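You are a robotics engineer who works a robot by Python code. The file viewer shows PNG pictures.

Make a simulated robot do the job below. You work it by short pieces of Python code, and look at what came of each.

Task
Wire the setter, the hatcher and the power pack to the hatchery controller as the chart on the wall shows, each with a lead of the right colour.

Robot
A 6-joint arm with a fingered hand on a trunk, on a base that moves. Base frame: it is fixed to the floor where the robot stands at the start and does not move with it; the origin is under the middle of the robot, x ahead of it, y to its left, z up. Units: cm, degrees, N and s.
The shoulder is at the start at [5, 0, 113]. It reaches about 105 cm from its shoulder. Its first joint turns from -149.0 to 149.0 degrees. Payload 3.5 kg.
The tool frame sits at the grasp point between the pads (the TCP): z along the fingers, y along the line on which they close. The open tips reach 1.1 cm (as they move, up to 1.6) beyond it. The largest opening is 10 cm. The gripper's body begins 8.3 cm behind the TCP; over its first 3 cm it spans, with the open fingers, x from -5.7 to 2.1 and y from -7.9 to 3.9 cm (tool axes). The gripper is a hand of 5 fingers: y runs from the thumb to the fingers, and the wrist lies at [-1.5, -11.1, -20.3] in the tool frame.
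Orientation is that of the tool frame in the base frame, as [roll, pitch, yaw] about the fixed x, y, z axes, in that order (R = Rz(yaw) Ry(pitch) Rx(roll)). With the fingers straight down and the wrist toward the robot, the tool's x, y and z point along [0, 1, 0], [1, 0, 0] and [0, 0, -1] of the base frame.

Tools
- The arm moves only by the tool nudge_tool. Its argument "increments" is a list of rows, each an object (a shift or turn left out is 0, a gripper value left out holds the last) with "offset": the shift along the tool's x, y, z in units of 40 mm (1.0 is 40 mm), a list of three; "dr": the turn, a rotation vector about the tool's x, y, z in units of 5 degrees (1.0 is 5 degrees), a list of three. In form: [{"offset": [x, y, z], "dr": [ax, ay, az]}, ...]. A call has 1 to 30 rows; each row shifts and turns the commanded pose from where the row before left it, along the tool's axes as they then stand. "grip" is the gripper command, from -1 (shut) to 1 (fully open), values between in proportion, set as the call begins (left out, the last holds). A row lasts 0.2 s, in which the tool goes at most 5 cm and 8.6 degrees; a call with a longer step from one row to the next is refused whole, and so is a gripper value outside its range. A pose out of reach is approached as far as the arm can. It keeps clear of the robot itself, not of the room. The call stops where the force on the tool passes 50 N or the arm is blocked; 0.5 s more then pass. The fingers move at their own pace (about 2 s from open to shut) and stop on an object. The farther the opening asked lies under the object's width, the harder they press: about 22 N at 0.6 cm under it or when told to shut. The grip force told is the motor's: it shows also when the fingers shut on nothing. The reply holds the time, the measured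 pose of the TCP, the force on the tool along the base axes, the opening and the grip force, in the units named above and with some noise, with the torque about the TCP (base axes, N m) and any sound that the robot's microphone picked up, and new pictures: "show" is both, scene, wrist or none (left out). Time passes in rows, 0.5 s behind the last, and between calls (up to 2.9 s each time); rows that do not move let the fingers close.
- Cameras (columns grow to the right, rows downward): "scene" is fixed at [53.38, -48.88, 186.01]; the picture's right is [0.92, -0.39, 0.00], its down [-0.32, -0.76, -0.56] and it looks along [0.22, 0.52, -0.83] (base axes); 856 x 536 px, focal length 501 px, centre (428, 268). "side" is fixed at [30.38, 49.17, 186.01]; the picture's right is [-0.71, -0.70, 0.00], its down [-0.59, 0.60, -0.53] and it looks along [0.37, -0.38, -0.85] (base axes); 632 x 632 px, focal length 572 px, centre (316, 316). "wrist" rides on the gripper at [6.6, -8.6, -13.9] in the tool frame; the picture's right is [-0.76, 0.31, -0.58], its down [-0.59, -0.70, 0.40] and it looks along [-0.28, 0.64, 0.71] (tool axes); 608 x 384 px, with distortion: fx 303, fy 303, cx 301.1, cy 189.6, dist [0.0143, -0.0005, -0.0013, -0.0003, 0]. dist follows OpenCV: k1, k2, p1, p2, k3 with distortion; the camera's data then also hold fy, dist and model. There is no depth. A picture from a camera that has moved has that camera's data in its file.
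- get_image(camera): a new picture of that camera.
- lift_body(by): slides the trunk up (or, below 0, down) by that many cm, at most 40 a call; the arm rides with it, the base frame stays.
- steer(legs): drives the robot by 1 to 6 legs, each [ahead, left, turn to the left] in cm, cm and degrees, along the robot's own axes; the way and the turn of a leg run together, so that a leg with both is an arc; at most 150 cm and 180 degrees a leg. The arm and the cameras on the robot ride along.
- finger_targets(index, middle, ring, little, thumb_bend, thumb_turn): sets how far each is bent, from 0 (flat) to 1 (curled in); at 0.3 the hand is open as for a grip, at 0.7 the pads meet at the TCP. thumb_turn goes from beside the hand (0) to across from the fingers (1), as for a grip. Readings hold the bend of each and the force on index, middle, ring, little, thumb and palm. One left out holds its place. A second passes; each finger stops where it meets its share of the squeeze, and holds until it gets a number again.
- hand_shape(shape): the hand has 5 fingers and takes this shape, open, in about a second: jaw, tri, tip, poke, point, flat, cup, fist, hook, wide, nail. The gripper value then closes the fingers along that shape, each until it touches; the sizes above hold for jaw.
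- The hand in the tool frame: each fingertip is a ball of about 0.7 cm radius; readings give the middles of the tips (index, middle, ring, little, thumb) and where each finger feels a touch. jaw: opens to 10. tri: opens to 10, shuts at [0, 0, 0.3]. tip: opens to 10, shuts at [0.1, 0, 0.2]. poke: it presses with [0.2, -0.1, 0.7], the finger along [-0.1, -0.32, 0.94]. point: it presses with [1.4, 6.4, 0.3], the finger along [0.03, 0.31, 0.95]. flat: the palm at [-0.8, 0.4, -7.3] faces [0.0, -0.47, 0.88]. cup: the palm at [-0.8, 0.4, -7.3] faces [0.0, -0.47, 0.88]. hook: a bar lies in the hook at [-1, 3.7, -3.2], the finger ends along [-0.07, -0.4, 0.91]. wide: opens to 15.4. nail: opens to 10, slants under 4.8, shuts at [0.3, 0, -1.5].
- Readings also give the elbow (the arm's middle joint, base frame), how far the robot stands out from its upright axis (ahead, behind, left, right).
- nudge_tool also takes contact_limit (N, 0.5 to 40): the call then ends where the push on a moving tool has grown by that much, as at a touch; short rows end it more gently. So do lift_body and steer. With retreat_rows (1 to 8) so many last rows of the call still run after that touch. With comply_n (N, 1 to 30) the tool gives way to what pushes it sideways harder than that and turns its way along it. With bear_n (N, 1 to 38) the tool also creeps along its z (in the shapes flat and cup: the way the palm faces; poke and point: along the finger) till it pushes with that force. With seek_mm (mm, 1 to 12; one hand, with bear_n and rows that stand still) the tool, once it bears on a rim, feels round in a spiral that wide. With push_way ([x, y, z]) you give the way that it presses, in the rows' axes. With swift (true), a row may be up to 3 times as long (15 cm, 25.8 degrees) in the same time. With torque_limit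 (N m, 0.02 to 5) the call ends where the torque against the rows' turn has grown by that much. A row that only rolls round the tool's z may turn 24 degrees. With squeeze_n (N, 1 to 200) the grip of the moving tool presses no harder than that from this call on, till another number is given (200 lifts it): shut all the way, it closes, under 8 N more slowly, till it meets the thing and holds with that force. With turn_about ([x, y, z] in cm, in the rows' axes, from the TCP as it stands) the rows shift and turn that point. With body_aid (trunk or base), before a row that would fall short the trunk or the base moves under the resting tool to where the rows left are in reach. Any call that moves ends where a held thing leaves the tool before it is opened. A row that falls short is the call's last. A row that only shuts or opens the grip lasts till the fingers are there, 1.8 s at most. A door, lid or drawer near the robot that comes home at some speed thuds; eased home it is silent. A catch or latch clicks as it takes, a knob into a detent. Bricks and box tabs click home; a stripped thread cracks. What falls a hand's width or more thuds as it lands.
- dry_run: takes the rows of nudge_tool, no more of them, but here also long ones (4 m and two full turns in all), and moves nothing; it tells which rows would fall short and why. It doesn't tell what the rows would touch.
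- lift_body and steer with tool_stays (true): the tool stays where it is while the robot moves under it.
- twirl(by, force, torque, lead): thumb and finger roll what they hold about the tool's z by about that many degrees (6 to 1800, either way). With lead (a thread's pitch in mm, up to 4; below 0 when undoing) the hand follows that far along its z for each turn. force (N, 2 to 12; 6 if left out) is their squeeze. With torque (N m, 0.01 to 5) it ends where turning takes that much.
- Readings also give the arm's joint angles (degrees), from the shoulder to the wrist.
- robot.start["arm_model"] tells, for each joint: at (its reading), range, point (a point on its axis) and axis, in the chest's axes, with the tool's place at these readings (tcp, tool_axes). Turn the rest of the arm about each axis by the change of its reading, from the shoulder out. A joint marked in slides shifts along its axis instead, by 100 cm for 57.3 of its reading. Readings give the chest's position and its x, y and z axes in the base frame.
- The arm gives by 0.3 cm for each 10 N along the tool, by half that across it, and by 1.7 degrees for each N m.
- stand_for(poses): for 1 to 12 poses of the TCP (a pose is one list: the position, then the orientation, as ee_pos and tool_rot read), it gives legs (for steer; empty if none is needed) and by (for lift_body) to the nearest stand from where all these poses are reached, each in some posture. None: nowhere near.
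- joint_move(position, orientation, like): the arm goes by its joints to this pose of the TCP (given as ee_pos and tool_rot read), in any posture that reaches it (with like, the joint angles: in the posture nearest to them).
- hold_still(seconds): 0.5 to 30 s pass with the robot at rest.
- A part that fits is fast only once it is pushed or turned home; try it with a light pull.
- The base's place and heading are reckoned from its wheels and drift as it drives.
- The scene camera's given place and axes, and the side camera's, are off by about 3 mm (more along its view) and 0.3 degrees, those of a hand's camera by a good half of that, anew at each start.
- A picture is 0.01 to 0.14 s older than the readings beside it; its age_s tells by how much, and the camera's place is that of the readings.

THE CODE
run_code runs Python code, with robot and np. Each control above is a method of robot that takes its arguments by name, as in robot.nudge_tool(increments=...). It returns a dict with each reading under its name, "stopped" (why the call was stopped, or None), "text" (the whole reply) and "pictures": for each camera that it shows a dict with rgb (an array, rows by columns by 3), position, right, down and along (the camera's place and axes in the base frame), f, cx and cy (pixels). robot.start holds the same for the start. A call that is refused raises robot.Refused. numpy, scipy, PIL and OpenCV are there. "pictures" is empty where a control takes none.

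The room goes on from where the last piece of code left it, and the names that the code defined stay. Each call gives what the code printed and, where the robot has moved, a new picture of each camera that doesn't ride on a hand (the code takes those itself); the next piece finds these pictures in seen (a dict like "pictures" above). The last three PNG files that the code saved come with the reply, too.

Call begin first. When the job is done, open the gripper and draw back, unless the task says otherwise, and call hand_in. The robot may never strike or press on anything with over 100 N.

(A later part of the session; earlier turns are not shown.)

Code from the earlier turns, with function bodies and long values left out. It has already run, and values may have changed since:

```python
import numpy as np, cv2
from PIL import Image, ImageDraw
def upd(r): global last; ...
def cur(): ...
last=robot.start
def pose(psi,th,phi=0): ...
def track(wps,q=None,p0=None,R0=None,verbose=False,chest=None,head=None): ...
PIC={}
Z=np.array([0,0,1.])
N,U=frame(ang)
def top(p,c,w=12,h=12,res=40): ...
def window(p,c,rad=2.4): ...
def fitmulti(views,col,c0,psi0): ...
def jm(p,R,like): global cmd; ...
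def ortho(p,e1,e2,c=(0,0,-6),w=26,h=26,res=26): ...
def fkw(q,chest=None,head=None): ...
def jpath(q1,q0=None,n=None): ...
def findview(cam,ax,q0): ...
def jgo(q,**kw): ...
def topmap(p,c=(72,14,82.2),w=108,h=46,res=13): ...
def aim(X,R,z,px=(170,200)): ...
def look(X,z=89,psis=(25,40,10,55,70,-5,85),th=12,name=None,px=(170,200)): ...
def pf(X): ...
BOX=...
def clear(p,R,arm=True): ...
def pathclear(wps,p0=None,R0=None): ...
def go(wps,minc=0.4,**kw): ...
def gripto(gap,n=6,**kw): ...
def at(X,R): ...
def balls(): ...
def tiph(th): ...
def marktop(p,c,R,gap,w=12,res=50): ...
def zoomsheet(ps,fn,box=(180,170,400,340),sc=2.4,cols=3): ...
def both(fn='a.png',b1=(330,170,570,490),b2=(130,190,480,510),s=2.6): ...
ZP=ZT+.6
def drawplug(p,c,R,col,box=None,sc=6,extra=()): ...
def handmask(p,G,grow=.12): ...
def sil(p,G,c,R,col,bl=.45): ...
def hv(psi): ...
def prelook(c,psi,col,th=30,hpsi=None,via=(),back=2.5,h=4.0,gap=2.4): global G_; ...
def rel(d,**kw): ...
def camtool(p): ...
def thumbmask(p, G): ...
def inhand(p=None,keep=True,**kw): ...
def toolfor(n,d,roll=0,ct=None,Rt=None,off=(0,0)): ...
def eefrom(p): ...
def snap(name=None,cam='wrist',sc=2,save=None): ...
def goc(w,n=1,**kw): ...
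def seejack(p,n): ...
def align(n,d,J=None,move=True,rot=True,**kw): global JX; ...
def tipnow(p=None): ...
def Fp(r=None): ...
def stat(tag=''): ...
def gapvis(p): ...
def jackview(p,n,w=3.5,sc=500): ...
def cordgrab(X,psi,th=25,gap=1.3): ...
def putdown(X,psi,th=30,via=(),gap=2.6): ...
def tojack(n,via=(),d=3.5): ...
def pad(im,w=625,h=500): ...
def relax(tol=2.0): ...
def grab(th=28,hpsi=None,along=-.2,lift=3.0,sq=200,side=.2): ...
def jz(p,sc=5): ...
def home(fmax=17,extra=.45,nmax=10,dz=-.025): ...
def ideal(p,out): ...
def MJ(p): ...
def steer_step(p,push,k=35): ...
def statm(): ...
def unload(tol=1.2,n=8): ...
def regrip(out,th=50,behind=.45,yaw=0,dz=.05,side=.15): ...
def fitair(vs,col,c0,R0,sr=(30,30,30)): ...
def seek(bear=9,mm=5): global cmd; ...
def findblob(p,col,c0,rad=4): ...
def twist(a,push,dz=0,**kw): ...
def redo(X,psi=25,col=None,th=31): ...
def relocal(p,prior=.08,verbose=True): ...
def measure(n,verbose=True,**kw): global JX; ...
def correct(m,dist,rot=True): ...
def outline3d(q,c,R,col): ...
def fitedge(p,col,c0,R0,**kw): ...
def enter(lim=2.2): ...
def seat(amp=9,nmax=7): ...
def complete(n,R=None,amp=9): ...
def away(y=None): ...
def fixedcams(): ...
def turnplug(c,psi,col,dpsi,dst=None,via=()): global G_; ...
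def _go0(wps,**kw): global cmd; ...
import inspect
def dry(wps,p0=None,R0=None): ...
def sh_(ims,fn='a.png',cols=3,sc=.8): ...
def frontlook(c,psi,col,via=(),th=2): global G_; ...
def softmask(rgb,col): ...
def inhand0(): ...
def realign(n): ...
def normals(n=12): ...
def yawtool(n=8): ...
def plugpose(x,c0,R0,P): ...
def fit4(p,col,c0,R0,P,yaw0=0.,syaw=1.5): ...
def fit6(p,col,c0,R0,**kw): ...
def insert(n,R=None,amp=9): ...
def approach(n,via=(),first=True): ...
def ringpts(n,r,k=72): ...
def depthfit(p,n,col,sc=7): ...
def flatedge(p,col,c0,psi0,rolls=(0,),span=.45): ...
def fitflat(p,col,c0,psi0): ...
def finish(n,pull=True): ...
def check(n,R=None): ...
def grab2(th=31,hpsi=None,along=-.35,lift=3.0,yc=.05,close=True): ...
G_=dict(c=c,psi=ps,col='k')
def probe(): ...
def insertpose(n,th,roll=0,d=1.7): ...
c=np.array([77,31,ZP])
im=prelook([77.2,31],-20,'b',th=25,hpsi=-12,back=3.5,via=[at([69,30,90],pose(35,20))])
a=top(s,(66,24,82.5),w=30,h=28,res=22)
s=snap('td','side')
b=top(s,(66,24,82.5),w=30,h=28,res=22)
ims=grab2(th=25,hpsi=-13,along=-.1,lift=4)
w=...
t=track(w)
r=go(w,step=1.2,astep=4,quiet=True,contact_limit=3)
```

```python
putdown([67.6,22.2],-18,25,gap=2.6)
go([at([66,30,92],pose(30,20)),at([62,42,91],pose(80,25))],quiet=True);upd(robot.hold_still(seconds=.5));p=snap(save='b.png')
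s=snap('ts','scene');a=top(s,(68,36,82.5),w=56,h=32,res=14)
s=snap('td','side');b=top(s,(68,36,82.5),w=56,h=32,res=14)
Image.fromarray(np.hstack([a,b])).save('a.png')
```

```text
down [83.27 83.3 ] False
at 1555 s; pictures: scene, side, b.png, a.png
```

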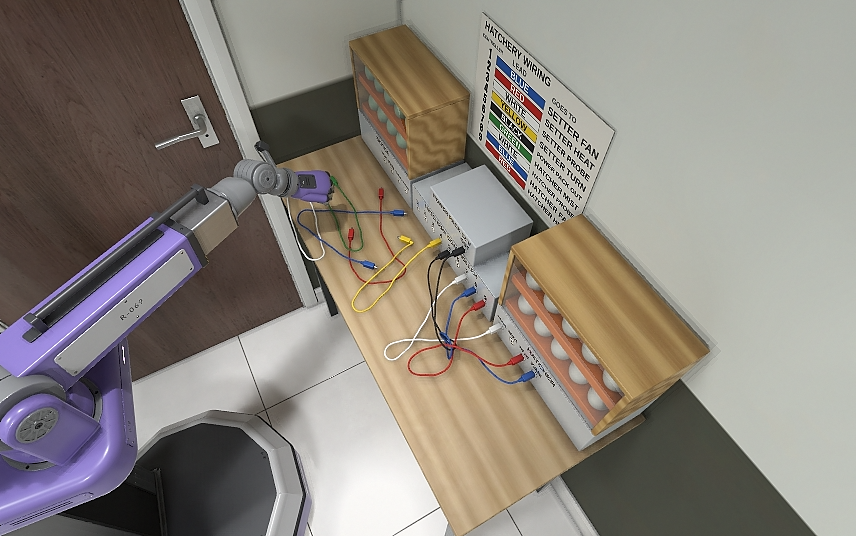

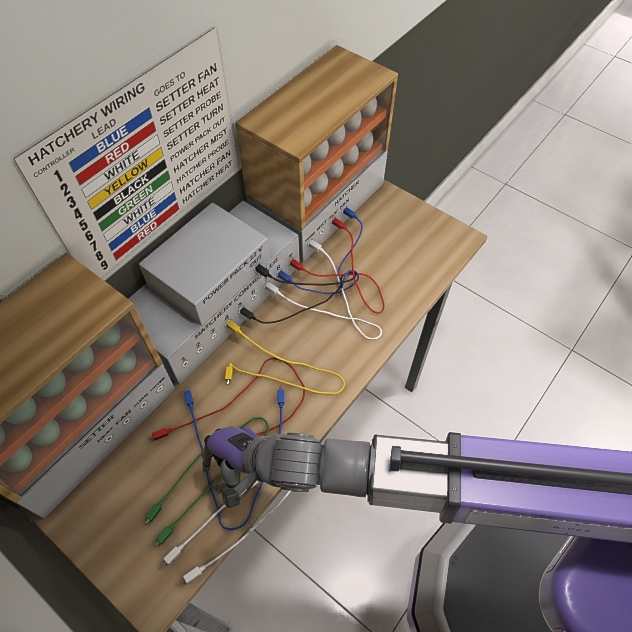

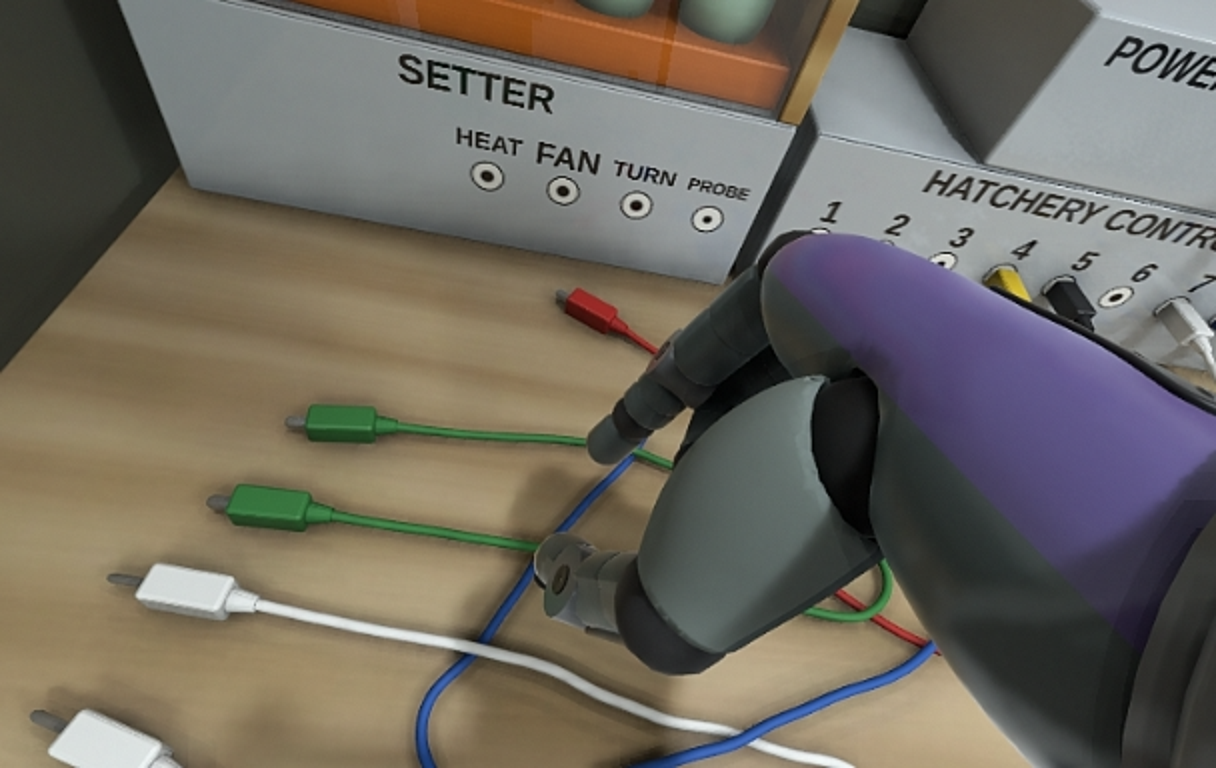

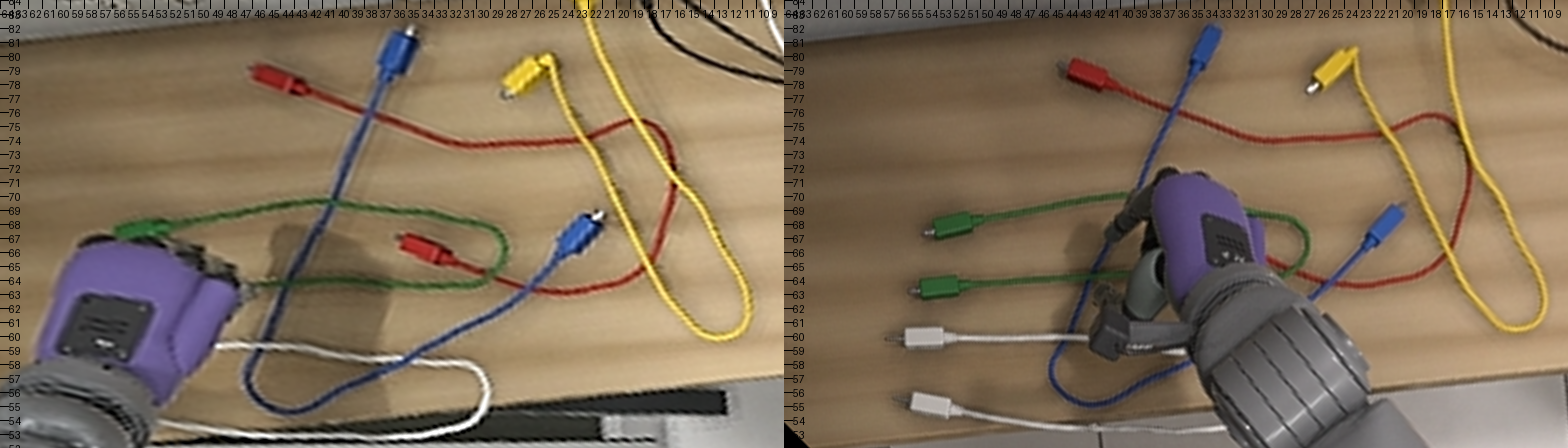

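```python
BOX['outplug']=([-3.8,5.4,94.4],[0,6.6,95.6])
AWAY={'c6':(2.4,1.6)}
src=inspect.getsource(finish).replace("rel(-N*.7+Z*2.2,","aw=AWAY.get(n,(.9,2.2));rel(-N*aw[0]+Z*aw[1],");exec(src)
im=prelook([67.6,52],101,'g',th=38,back=3)
ims=grab2(th=38);sh_([im]+ims,cols=4,sc=.6)
```

```text
plug [67.3  52.2  82.68] 102.5 err 0.0014 gap 2.29 [0.02, 1.88, 0.46] [0.0, -1.98, 0.3]
centring -0.13516854450801336 -0.0865021042088789 psi 102.9 -5.6
down [82.83 82.98] [0.0, 0.0, 0.0, 0.0, 3.4, 0.0] [0.21, -1.27, 3.61] [None, None, None, None, [-0.56, -1.9, 1.19]]
t 1569.6 pos [67.34, 51.36, 83.12] rot [179.9, -38.4, 102.8] F [0.0, -0.4, -0.5] gap 0.75 gf 10.3 ff [9.4, 0.1, 0.1, 0.0, 9.6, 0.1] q [-33.1, 77.2, 0.0, 10.7, 29.8, -30.9, 14.4]   
in hand [0.29 0.12 0.85] yaw -4.0 err 0.0018
lifted 0.75 10.1 [0.06, 1.38, 0.3] [0.23, -0.81, 0.33]
at 1572 s; pictures: scene, side, a.png
```

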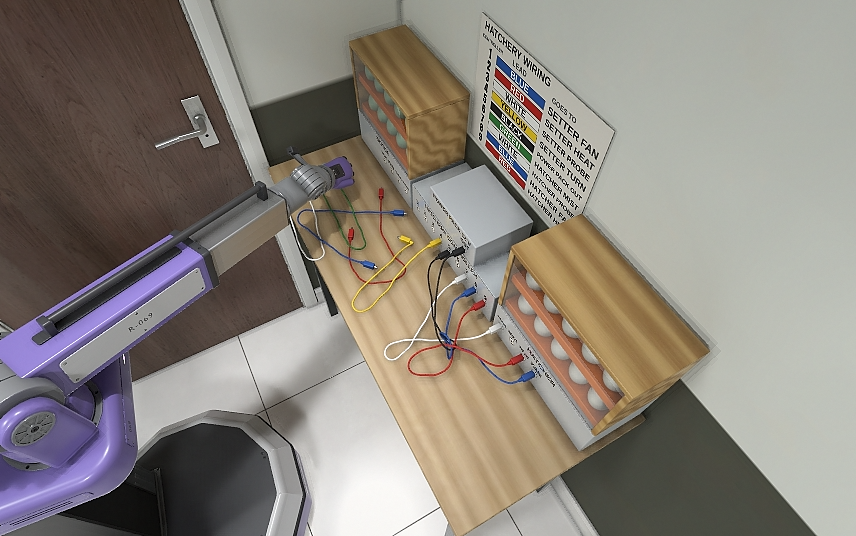

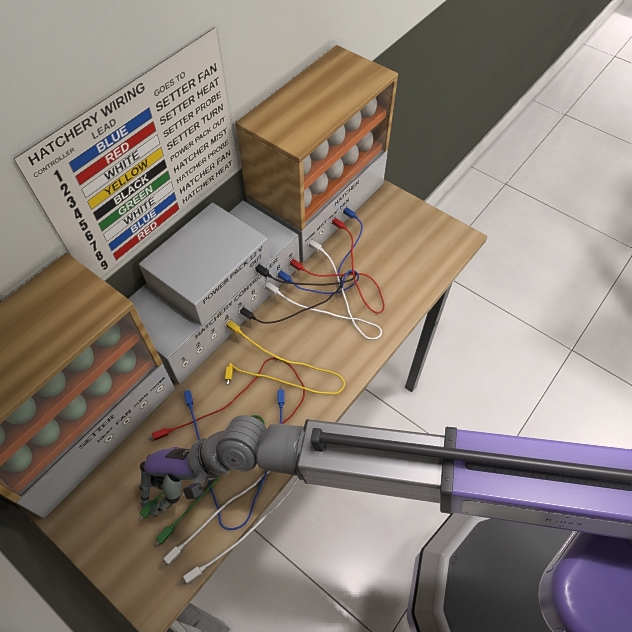

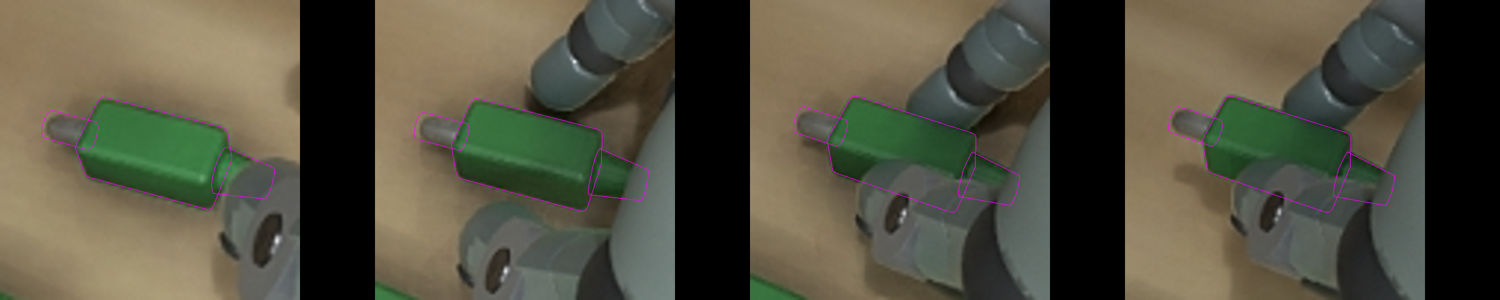

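```python
w=[at([68,46,93],pose(100,38)),at([70,33,96],pose(68,38)),at([71,21,94],pose(32,38)),at([76,13.5,88.5],pose(8,38))]
t=track(w);print(t[0],t[1],pathclear(w))
r=go(w,step=1.3,astep=4,quiet=True,contact_limit=3);upd(robot.hold_still(seconds=.5));print(r['stopped'],last['mean force'])
p=snap(save='a.png');both('b.png',b1=(270,160,510,400),b2=(130,290,370,530),s=3)
```

```text
9.1 6.2 (5.07, 'table', 6)
None [-0.06, -0.21, -0.04]
at 1592 s; pictures: scene, side, a.png, b.png
```

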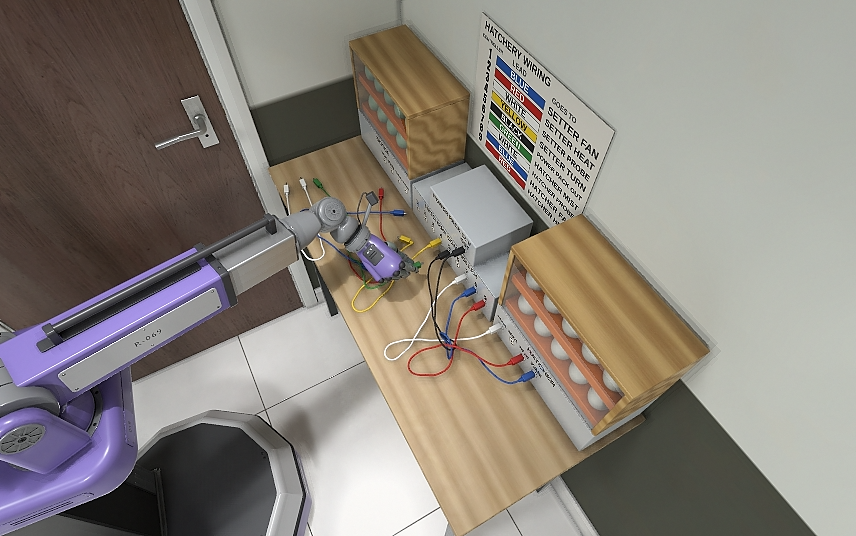

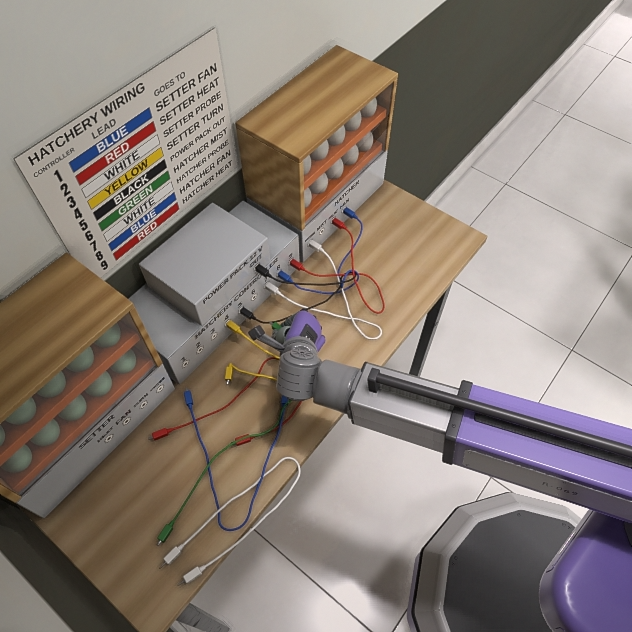

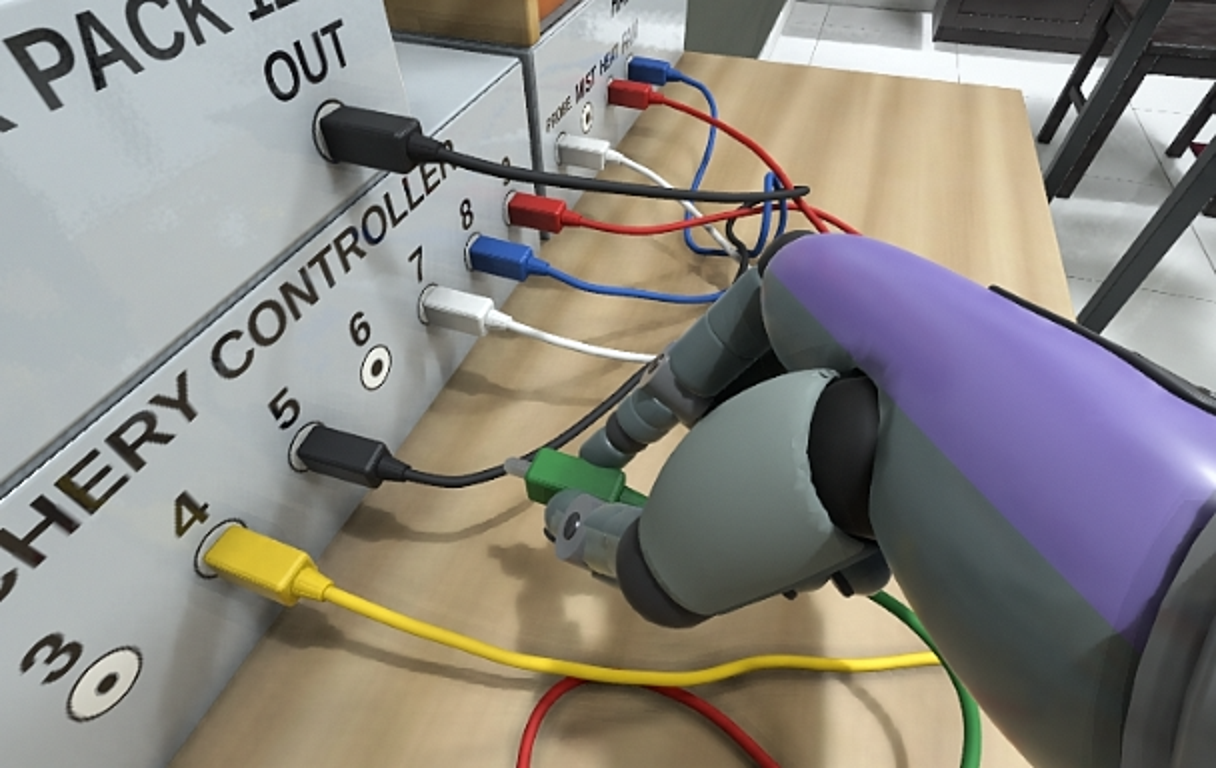

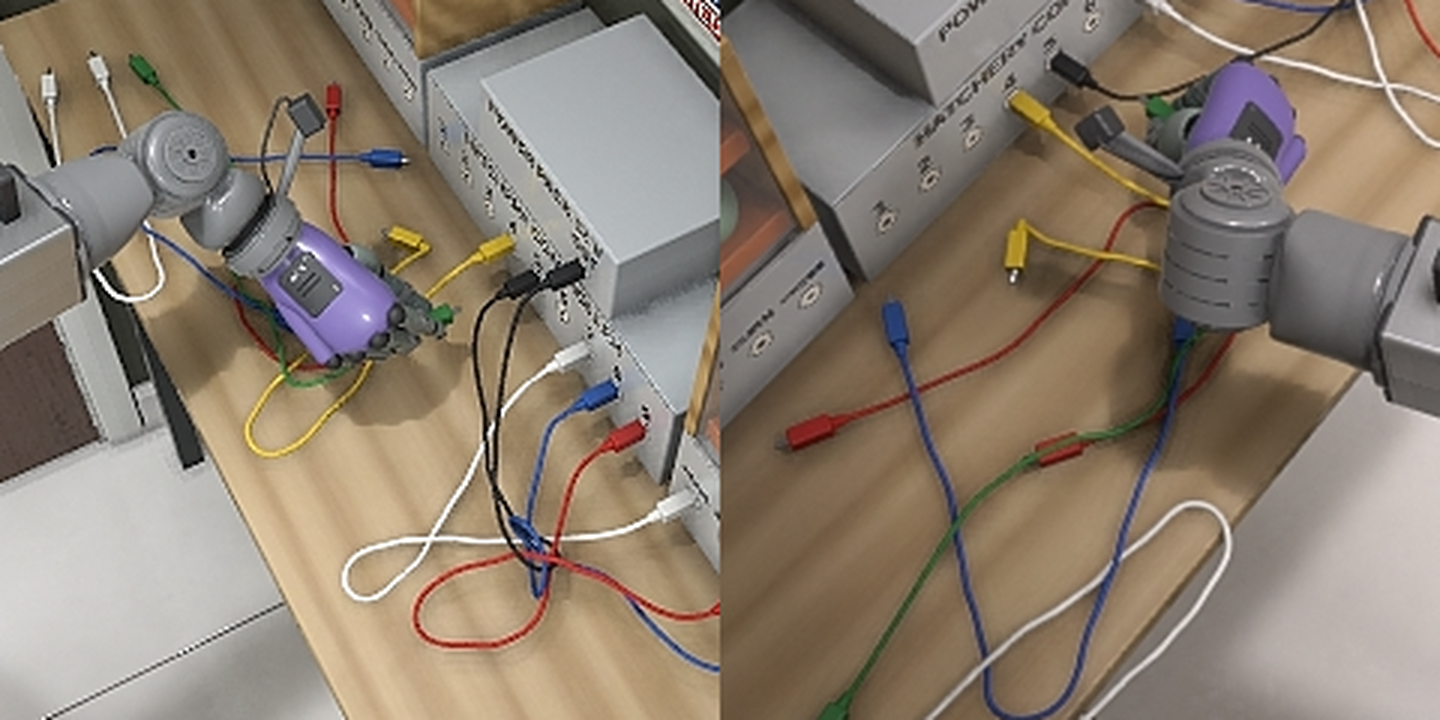

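```python
v=toolfor('c6',3.5,ct=G_['ct'],Rt=pose(0,38).T,off=(-.8,1.8))
ims=approach('c6',via=[v])
upd(robot.hold_still(seconds=.5));print(last['tool_rot'],last['mean force'],last['finger forces'],clear(*cur()));sh_(ims,cols=2,sc=.8);snap(save='b.png');
```

```text
in hand [0.29 0.12 0.85] yaw -4.0 err 0.0018
  go in 3.71 right -0.18 up 0.13 | yaw -2.6 pitch 0.9 | shift [ 0.02 -0.03  1.04  1.42] err -6.564 score 0.89 ybias -0.14
  go in 1.22 right 0.00 up -0.04 | yaw -0.0 pitch 1.3 | shift [ 0.01 -0.02  1.02  2.24] err -5.903 score 0.91 ybias -0.15
   rings ['c6'] shift in,right,up [-0.01  0.18  0.05] res 0.2
  go in 0.61 right -0.10 up 0.09 | yaw 1.5 pitch -3.2 | shift [-0.03 -0.13  2.56 -0.71] err -6.548 score 0.88 ybias -0.14
   rings ['c6'] shift in,right,up [-0.07  0.04 -0.01] res 0.2
  go in 0.68 right 0.06 up -0.19 | yaw 1.2 pitch 0.1 | shift [-0.05 -0.12  3.57 -0.32] err -6.799 score 0.87 ybias -0.16
   rings ['c6'] shift in,right,up [-0.01  0.05  0.02] res 0.1
  go in 0.52 right -0.02 up 0.15 | yaw 0.9 pitch -1.5 | shift [-0.03 -0.12  3.24 -2.  ] err -6.568 score 0.88 ybias -0.20
   rings ['c6'] shift in,right,up [-0.01  0.15  0.04] res 0.2
  go in 0.43 right -0.08 up 0.08 | yaw 0.6 pitch -1.4 | shift [-0.03 -0.12  3.04 -1.93] err -6.684 score 0.89 ybias -0.20
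[-179.9, -38.9, 7.4] [0.27, 0.1, -0.16] [9.9, 0.0, 0.0, 0.1, 9.9, 0.0] (2.54, 'outplug', 2)
at 1605 s; pictures: scene, side, a.png, b.png
```

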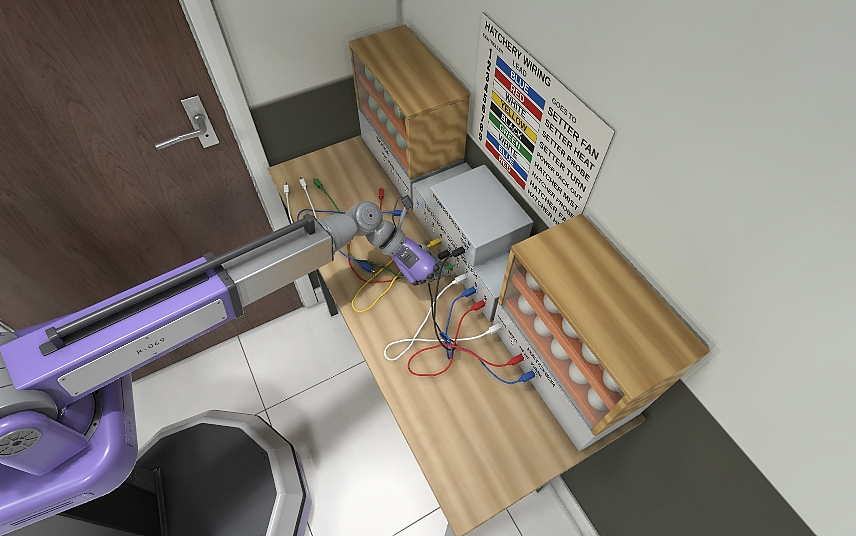

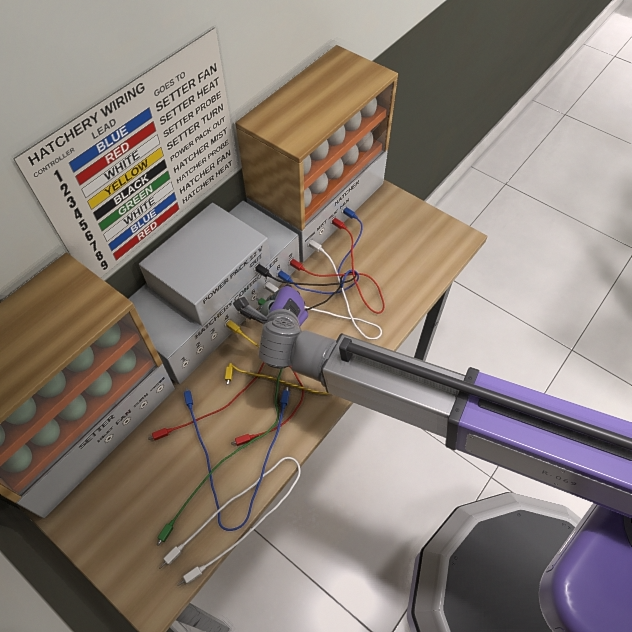

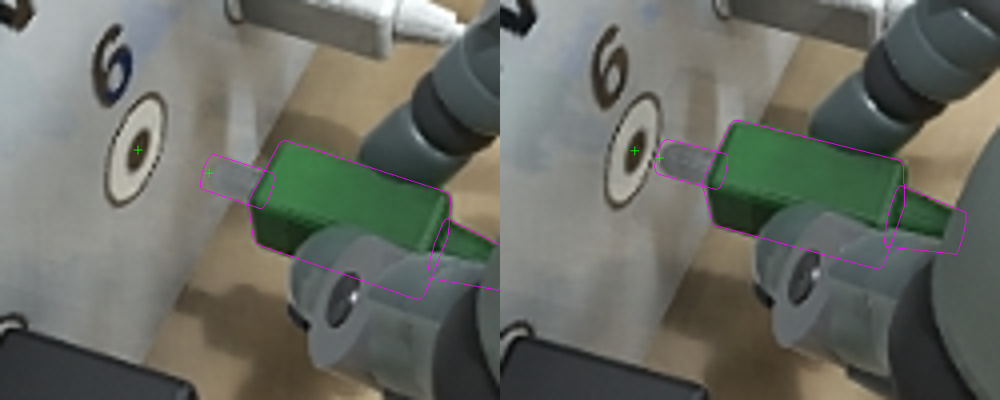

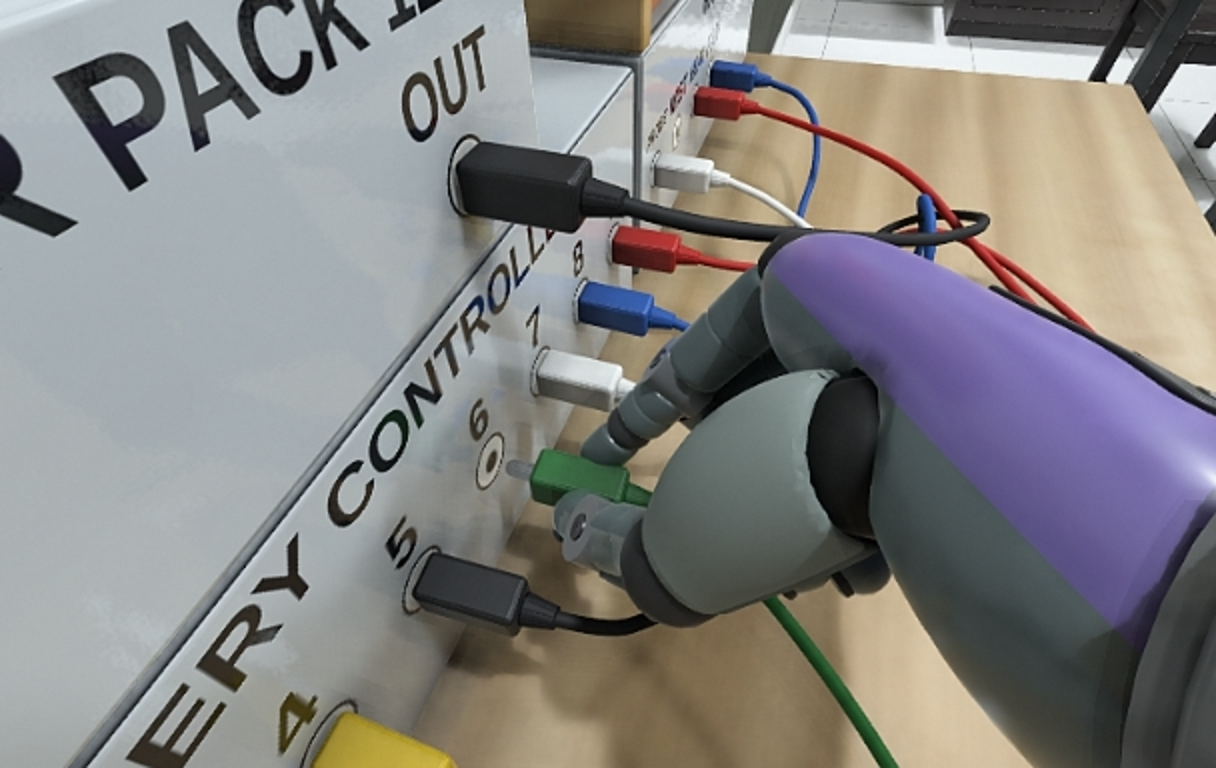

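```python
m=measure('c6');G_['togo']=m[0]@N
ims,ok=insert('c6',amp=7);print(ok);sh_(ims,cols=3,sc=.7)
```

```text
rings ['c6'] shift in,right,up [-0.05  0.   -0.02] res 0.1
  go in 0.59 right 0.06 up -0.08 | yaw 1.1 pitch -0.6 | shift [-0.04 -0.11  3.45 -1.1 ] err -6.725 score 0.88 ybias -0.21
  [stop] stopped in row 13: the force on the tool changed by as much as was ask [-0.7, -0.3, 0.1]
 tip in,right,up [ 0.05 -0.21  0.1 ] F [-0.63  0.26  0.02] ff 10.0 9.6 gap 1.32
 tip in,right,up [ 0.23 -0.13  0.06] F [-2.64  0.72  0.28] ff 21.1 20.4 gap 0.72
 tip in,right,up [ 0.41 -0.03  0.14] F [-4.66  0.77  0.26] ff 21.6 21.0 gap 0.69
after entry shift (x,y,yaw,pitch) [-0.1  -0.01  0.87  0.41]
 tip in,right,up [ 0.75 -0.11  0.11] F [-8.29  1.5   0.9 ] ff 22.6 21.0 gap 0.69
 tip in,right,up [ 0.87 -0.09  0.07] F [-10.79   0.27   2.64] ff 22.1 22.3 gap 0.69
 tip in,right,up [ 0.95 -0.06  0.05] F [-10.51   0.74   2.81] ff 22.6 22.1 gap 0.68
 tip in,right,up [ 1.28 -0.11  0.12] F [-11.1    0.97   3.64] ff 23.1 22.0 gap 0.63
 tip in,right,up [ 1.36 -0.06  0.23] F [-14.55  -1.03   4.02] ff 22.6 23.5 gap 0.59
unloaded [-0.59  0.07  0.18]
pull tip in,right,up [ 0.97 -0.21  0.07] F [ 1.48 -0.8   0.06] ff 10.6 10.8 gap 0.5
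again tip in,right,up [ 1.19 -0.06  0.24] F [-4.12  0.56 -0.01] ff 22.9 22.1 gap 0.54
again tip in,right,up [ 1.22 -0.03  0.25] F [-6.19 -0.25 -0.67] ff 22.2 22.7 gap 0.52
again tip in,right,up [ 1.32 -0.07  0.28] F [-9.94  0.15 -0.71] ff 22.3 23.0 gap 0.53
again tip in,right,up [ 1.21 -0.05  0.27] F [-12.15  -1.57  -1.6 ] ff 21.7 23.7 gap 0.52
unloaded [-1.13  0.51  0.42]
c6 ring shift [-0.9  0.9] -65 gap 0.02 roll 2 yaw,pitch [-1.2 -0.4]
True
at 1647 s; pictures: scene, side, a.png
```

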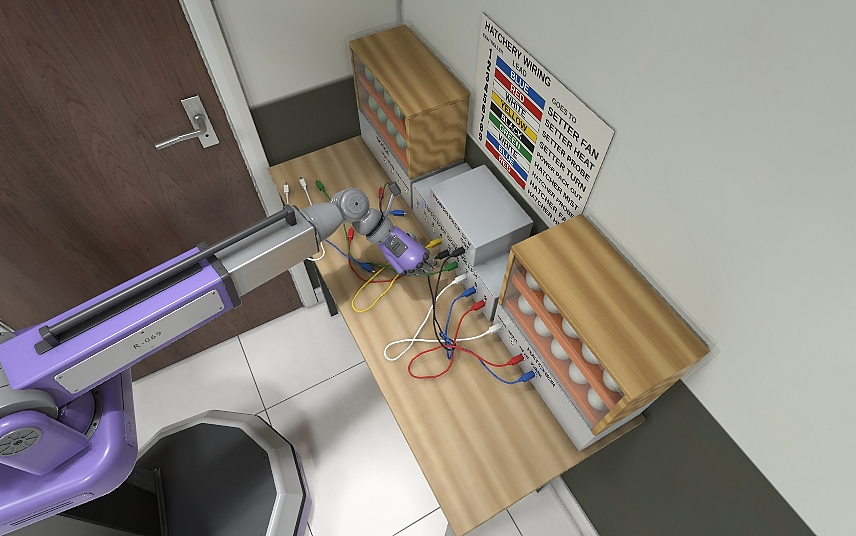

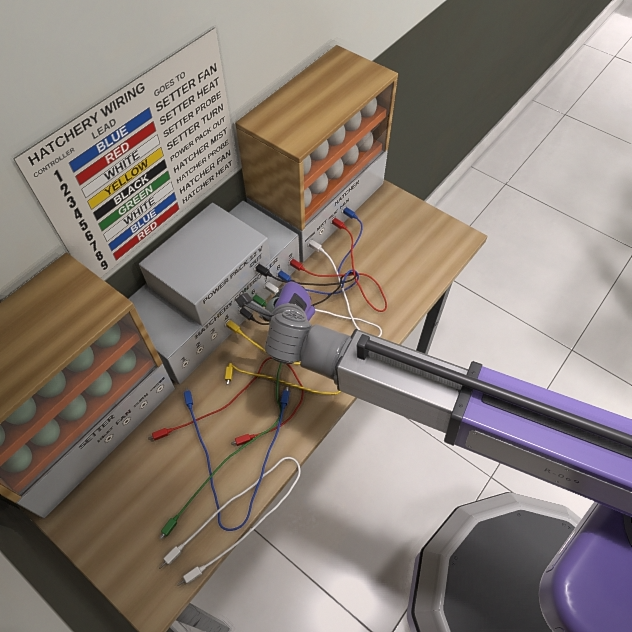

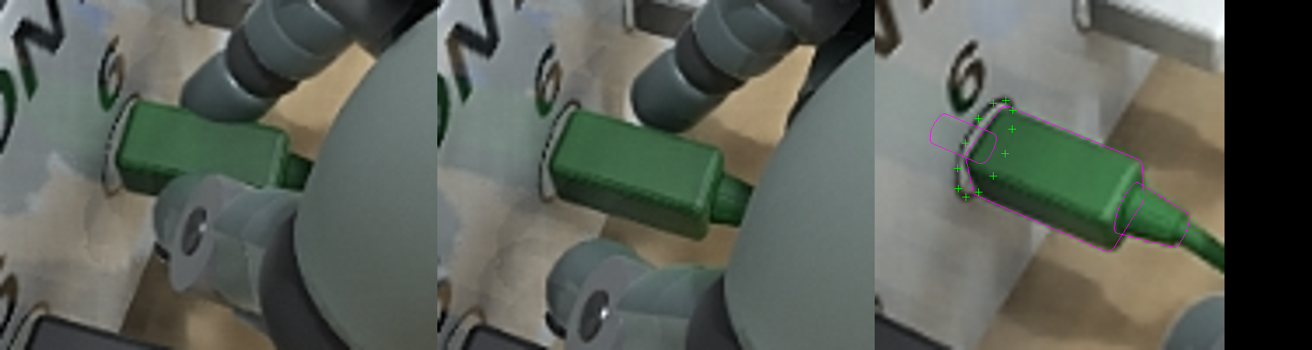

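```python
rel([-5,4,2],step=1.5)
im=prelook([63.8,50.5],97,'g',th=35,back=3,via=[at([69,28,94],pose(50,35)),at([65,42,91],pose(90,35))])
ims=grab2(th=35);sh_([im]+ims,cols=4,sc=.6)
```

```text
plug [63.5  51.67 82.68] 100.7 err 0.0019 gap 2.3 [0.07, 1.89, 0.39] [0.04, -1.99, 0.25]
centring 0.09821550876174763 -0.09954728707057409 psi 101.1 -5.6
down [82.87 83.01] [0.1, 0.1, 0.1, 0.0, 2.3, 0.1] [0.13, -1.42, 2.47] [None, None, None, None, [-0.56, -2.01, 0.99]]
t 1667.0 pos [63.35, 51.15, 83.08] rot [179.9, -35.2, 100.4] F [0.5, 0.1, -0.1] gap 0.87 gf 9.8 ff [10.1, 0.0, 0.0, 0.0, 10.7, 0.0] q [-36.1, 77.2, 0.0, 8.7, 17.9, -29.6, 26.2]   
in hand [ 0.21 -0.01  0.62] yaw -0.3 err 0.0036
lifted 0.87 9.7 [0.13, 1.43, 0.3] [0.08, -0.85, 0.19]
at 1669 s; pictures: scene, side, a.png
```

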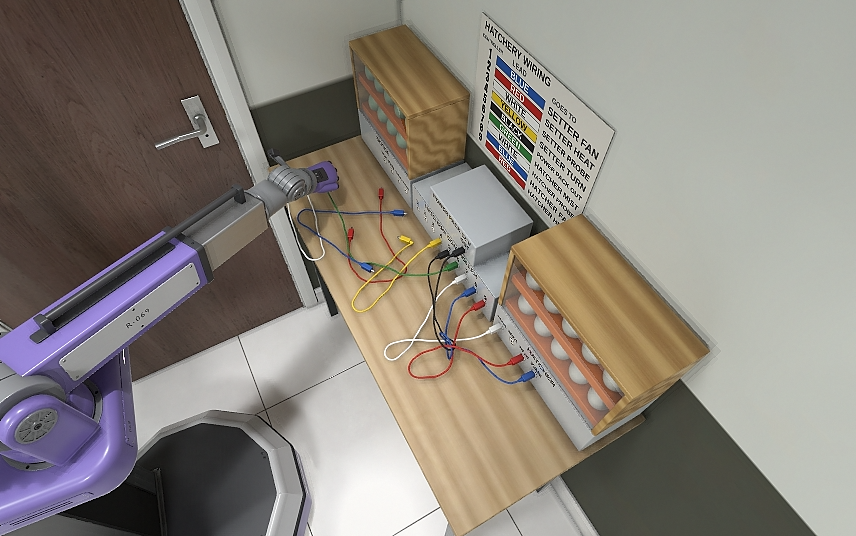

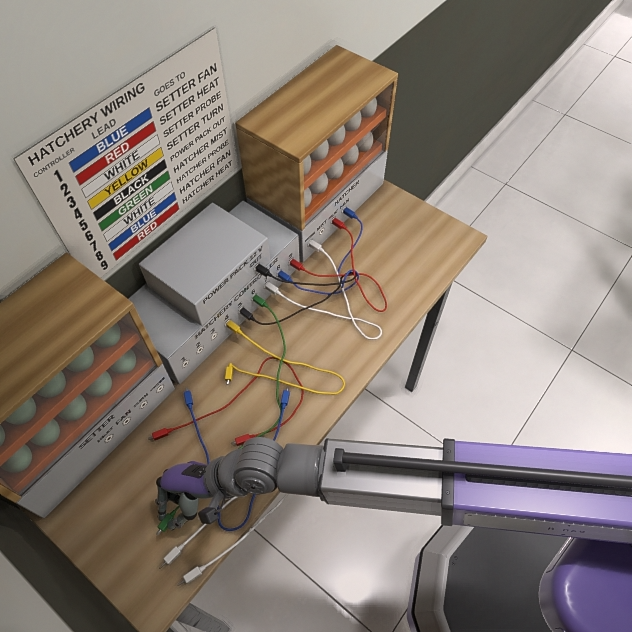

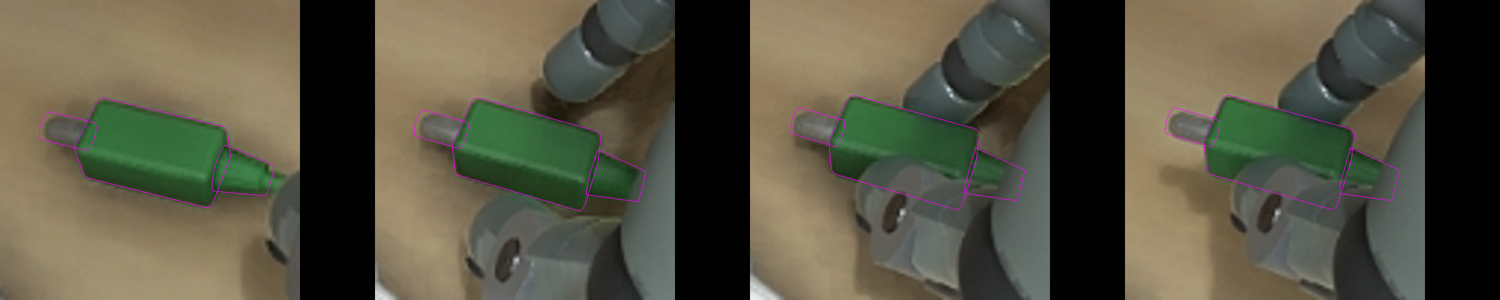

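```python
w=[at([66,45,94],pose(97,45)),at([70,33,102],pose(70,52)),at([73,21,104],pose(30,52)),at([72,8,102],pose(5,50)),at([70,-6,98],pose(-10,45)),at([73,-14,94],pose(-10,38)),at([80,-13,90.5],pose(3,35))]
for i in range(1,len(w)+1): t=track(w[:i]);print(i,round(t[0],1),round(t[1],1),np.round(t[2],0))
print(pathclear(w),dry(w).split('\n')[0])
r=go(w[:3],step=1.3,astep=4,quiet=True,contact_limit=3);upd(robot.hold_still(seconds=.5));print(r['stopped'],last['mean force'])
both('b.png',b1=(270,160,510,400),b2=(130,290,370,530),s=3);snap(save='a.png');
```

```text
1 19.3 3.0 [-28.  85.   0.   6.  32. -35.  19.]
2 8.3 5.6 [-23.  90.   0.   3.   6. -30.  58.]
3 5.8 7.6 [-25.  93.   0.   3. -46. -49. 120.]
4 5.8 7.6 [-19.  91.   0.   2. -55. -64. 135.]
5 5.8 7.6 [ -8.  88.   0.   2. -53. -69. 136.]
6 5.8 7.6 [  1.  86.   0.   5. -48. -64. 126.]
7 5.8 7.6 [  3.  84.   0.   8. -43. -54. 113.]
(5.24, 'table', 6) every row is in reach
None [0.3, -0.28, -0.13]
at 1686 s; pictures: scene, side, b.png, a.png
```

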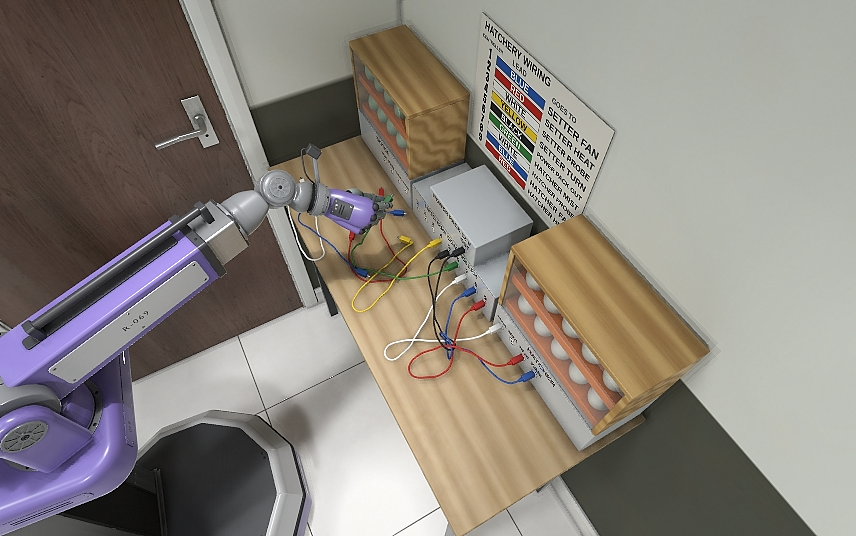

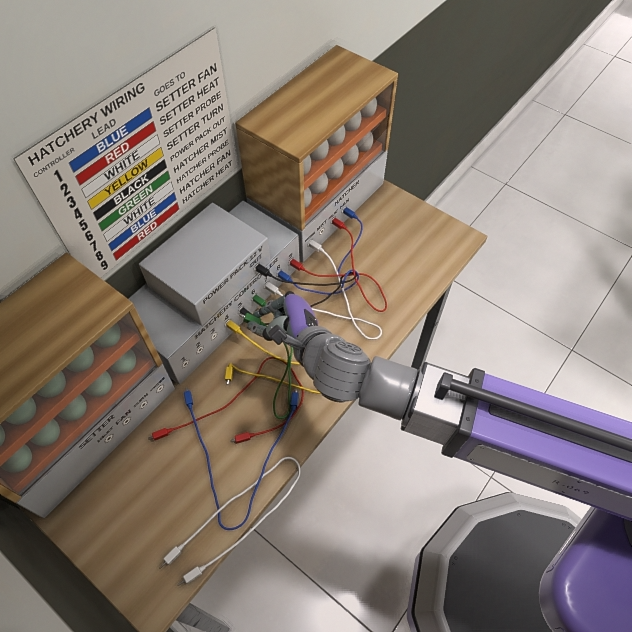

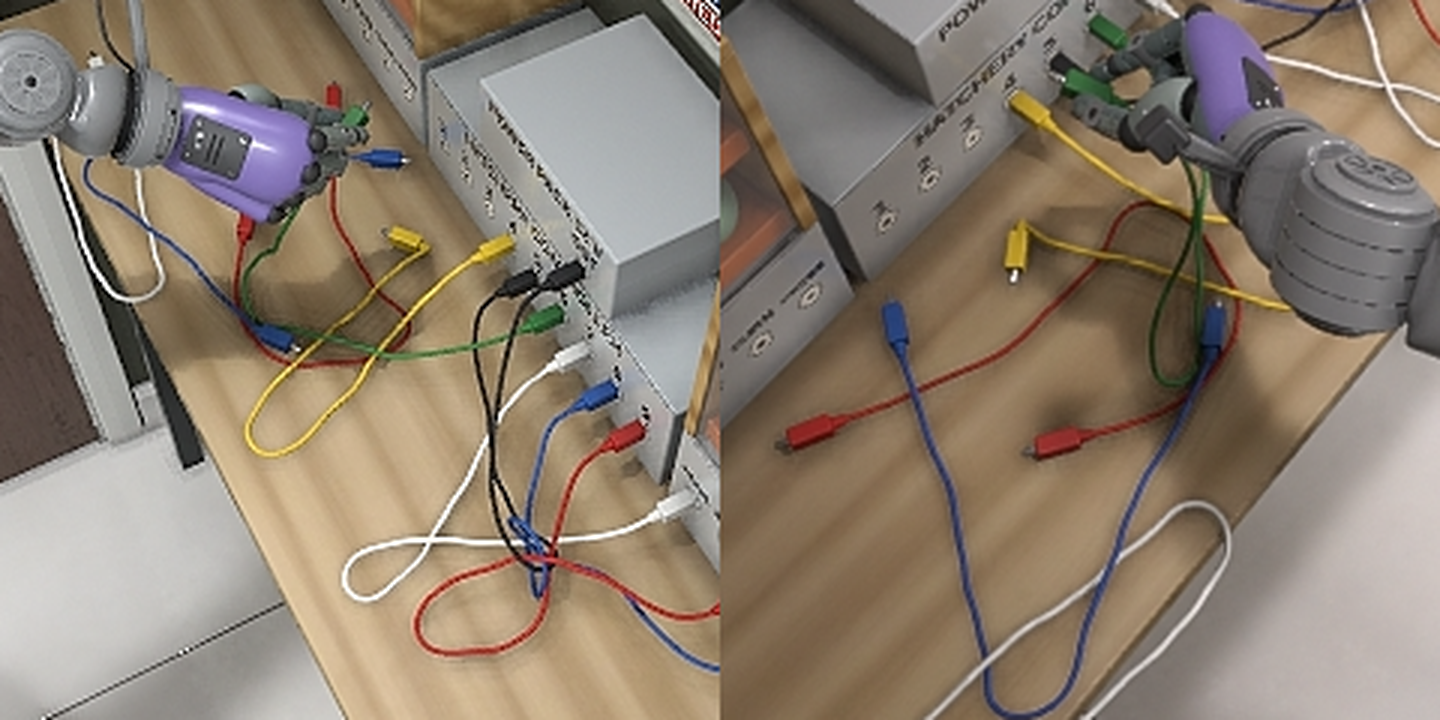

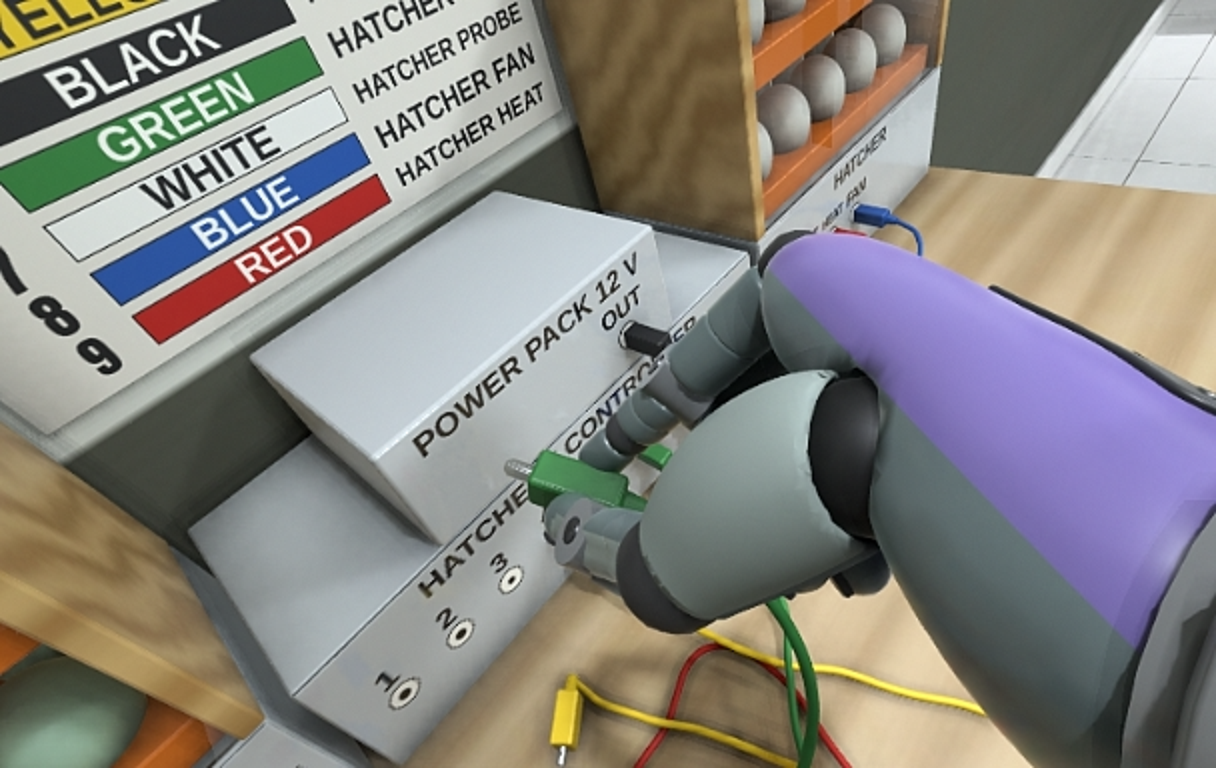

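```python
w=[at([74,20,118],pose(15,52)),at([74,6,118],pose(0,52)),at([72,-8,110],pose(-12,48)),at([71,-16,98],pose(-14,42)),at([80,-13,91],pose(3,35))]
for i in range(1,len(w)+1): t=track(w[:i]);print(i,round(t[0],1),round(t[1],1),np.round(t[2],0))
print(pathclear(w),dry(w).split('\n')[0])
r=go(w[:2],step=1.3,astep=4,quiet=True,contact_limit=3);upd(robot.hold_still(seconds=.5));print(r['stopped'],last['mean force'])
both('b.png',b1=(270,160,510,400),b2=(130,290,370,530),s=3)
```

```text
1 8.5 3.3 [-28. 106.   0.   6. -50. -71. 123.]
2 8.5 3.3 [-18. 107.   0.   5. -52. -75. 126.]
3 8.5 3.3 [ -7. 100.   0.   4. -52. -74. 128.]
4 8.5 3.3 [  2.  89.   0.   4. -50. -66. 128.]
5 8.5 3.3 [  3.  84.   0.   8. -43. -55. 113.]
(8.89, 'hatcher', 0) every row is in reach
None [-0.37, -0.21, -0.31]
at 1698 s; pictures: scene, side, b.png
```

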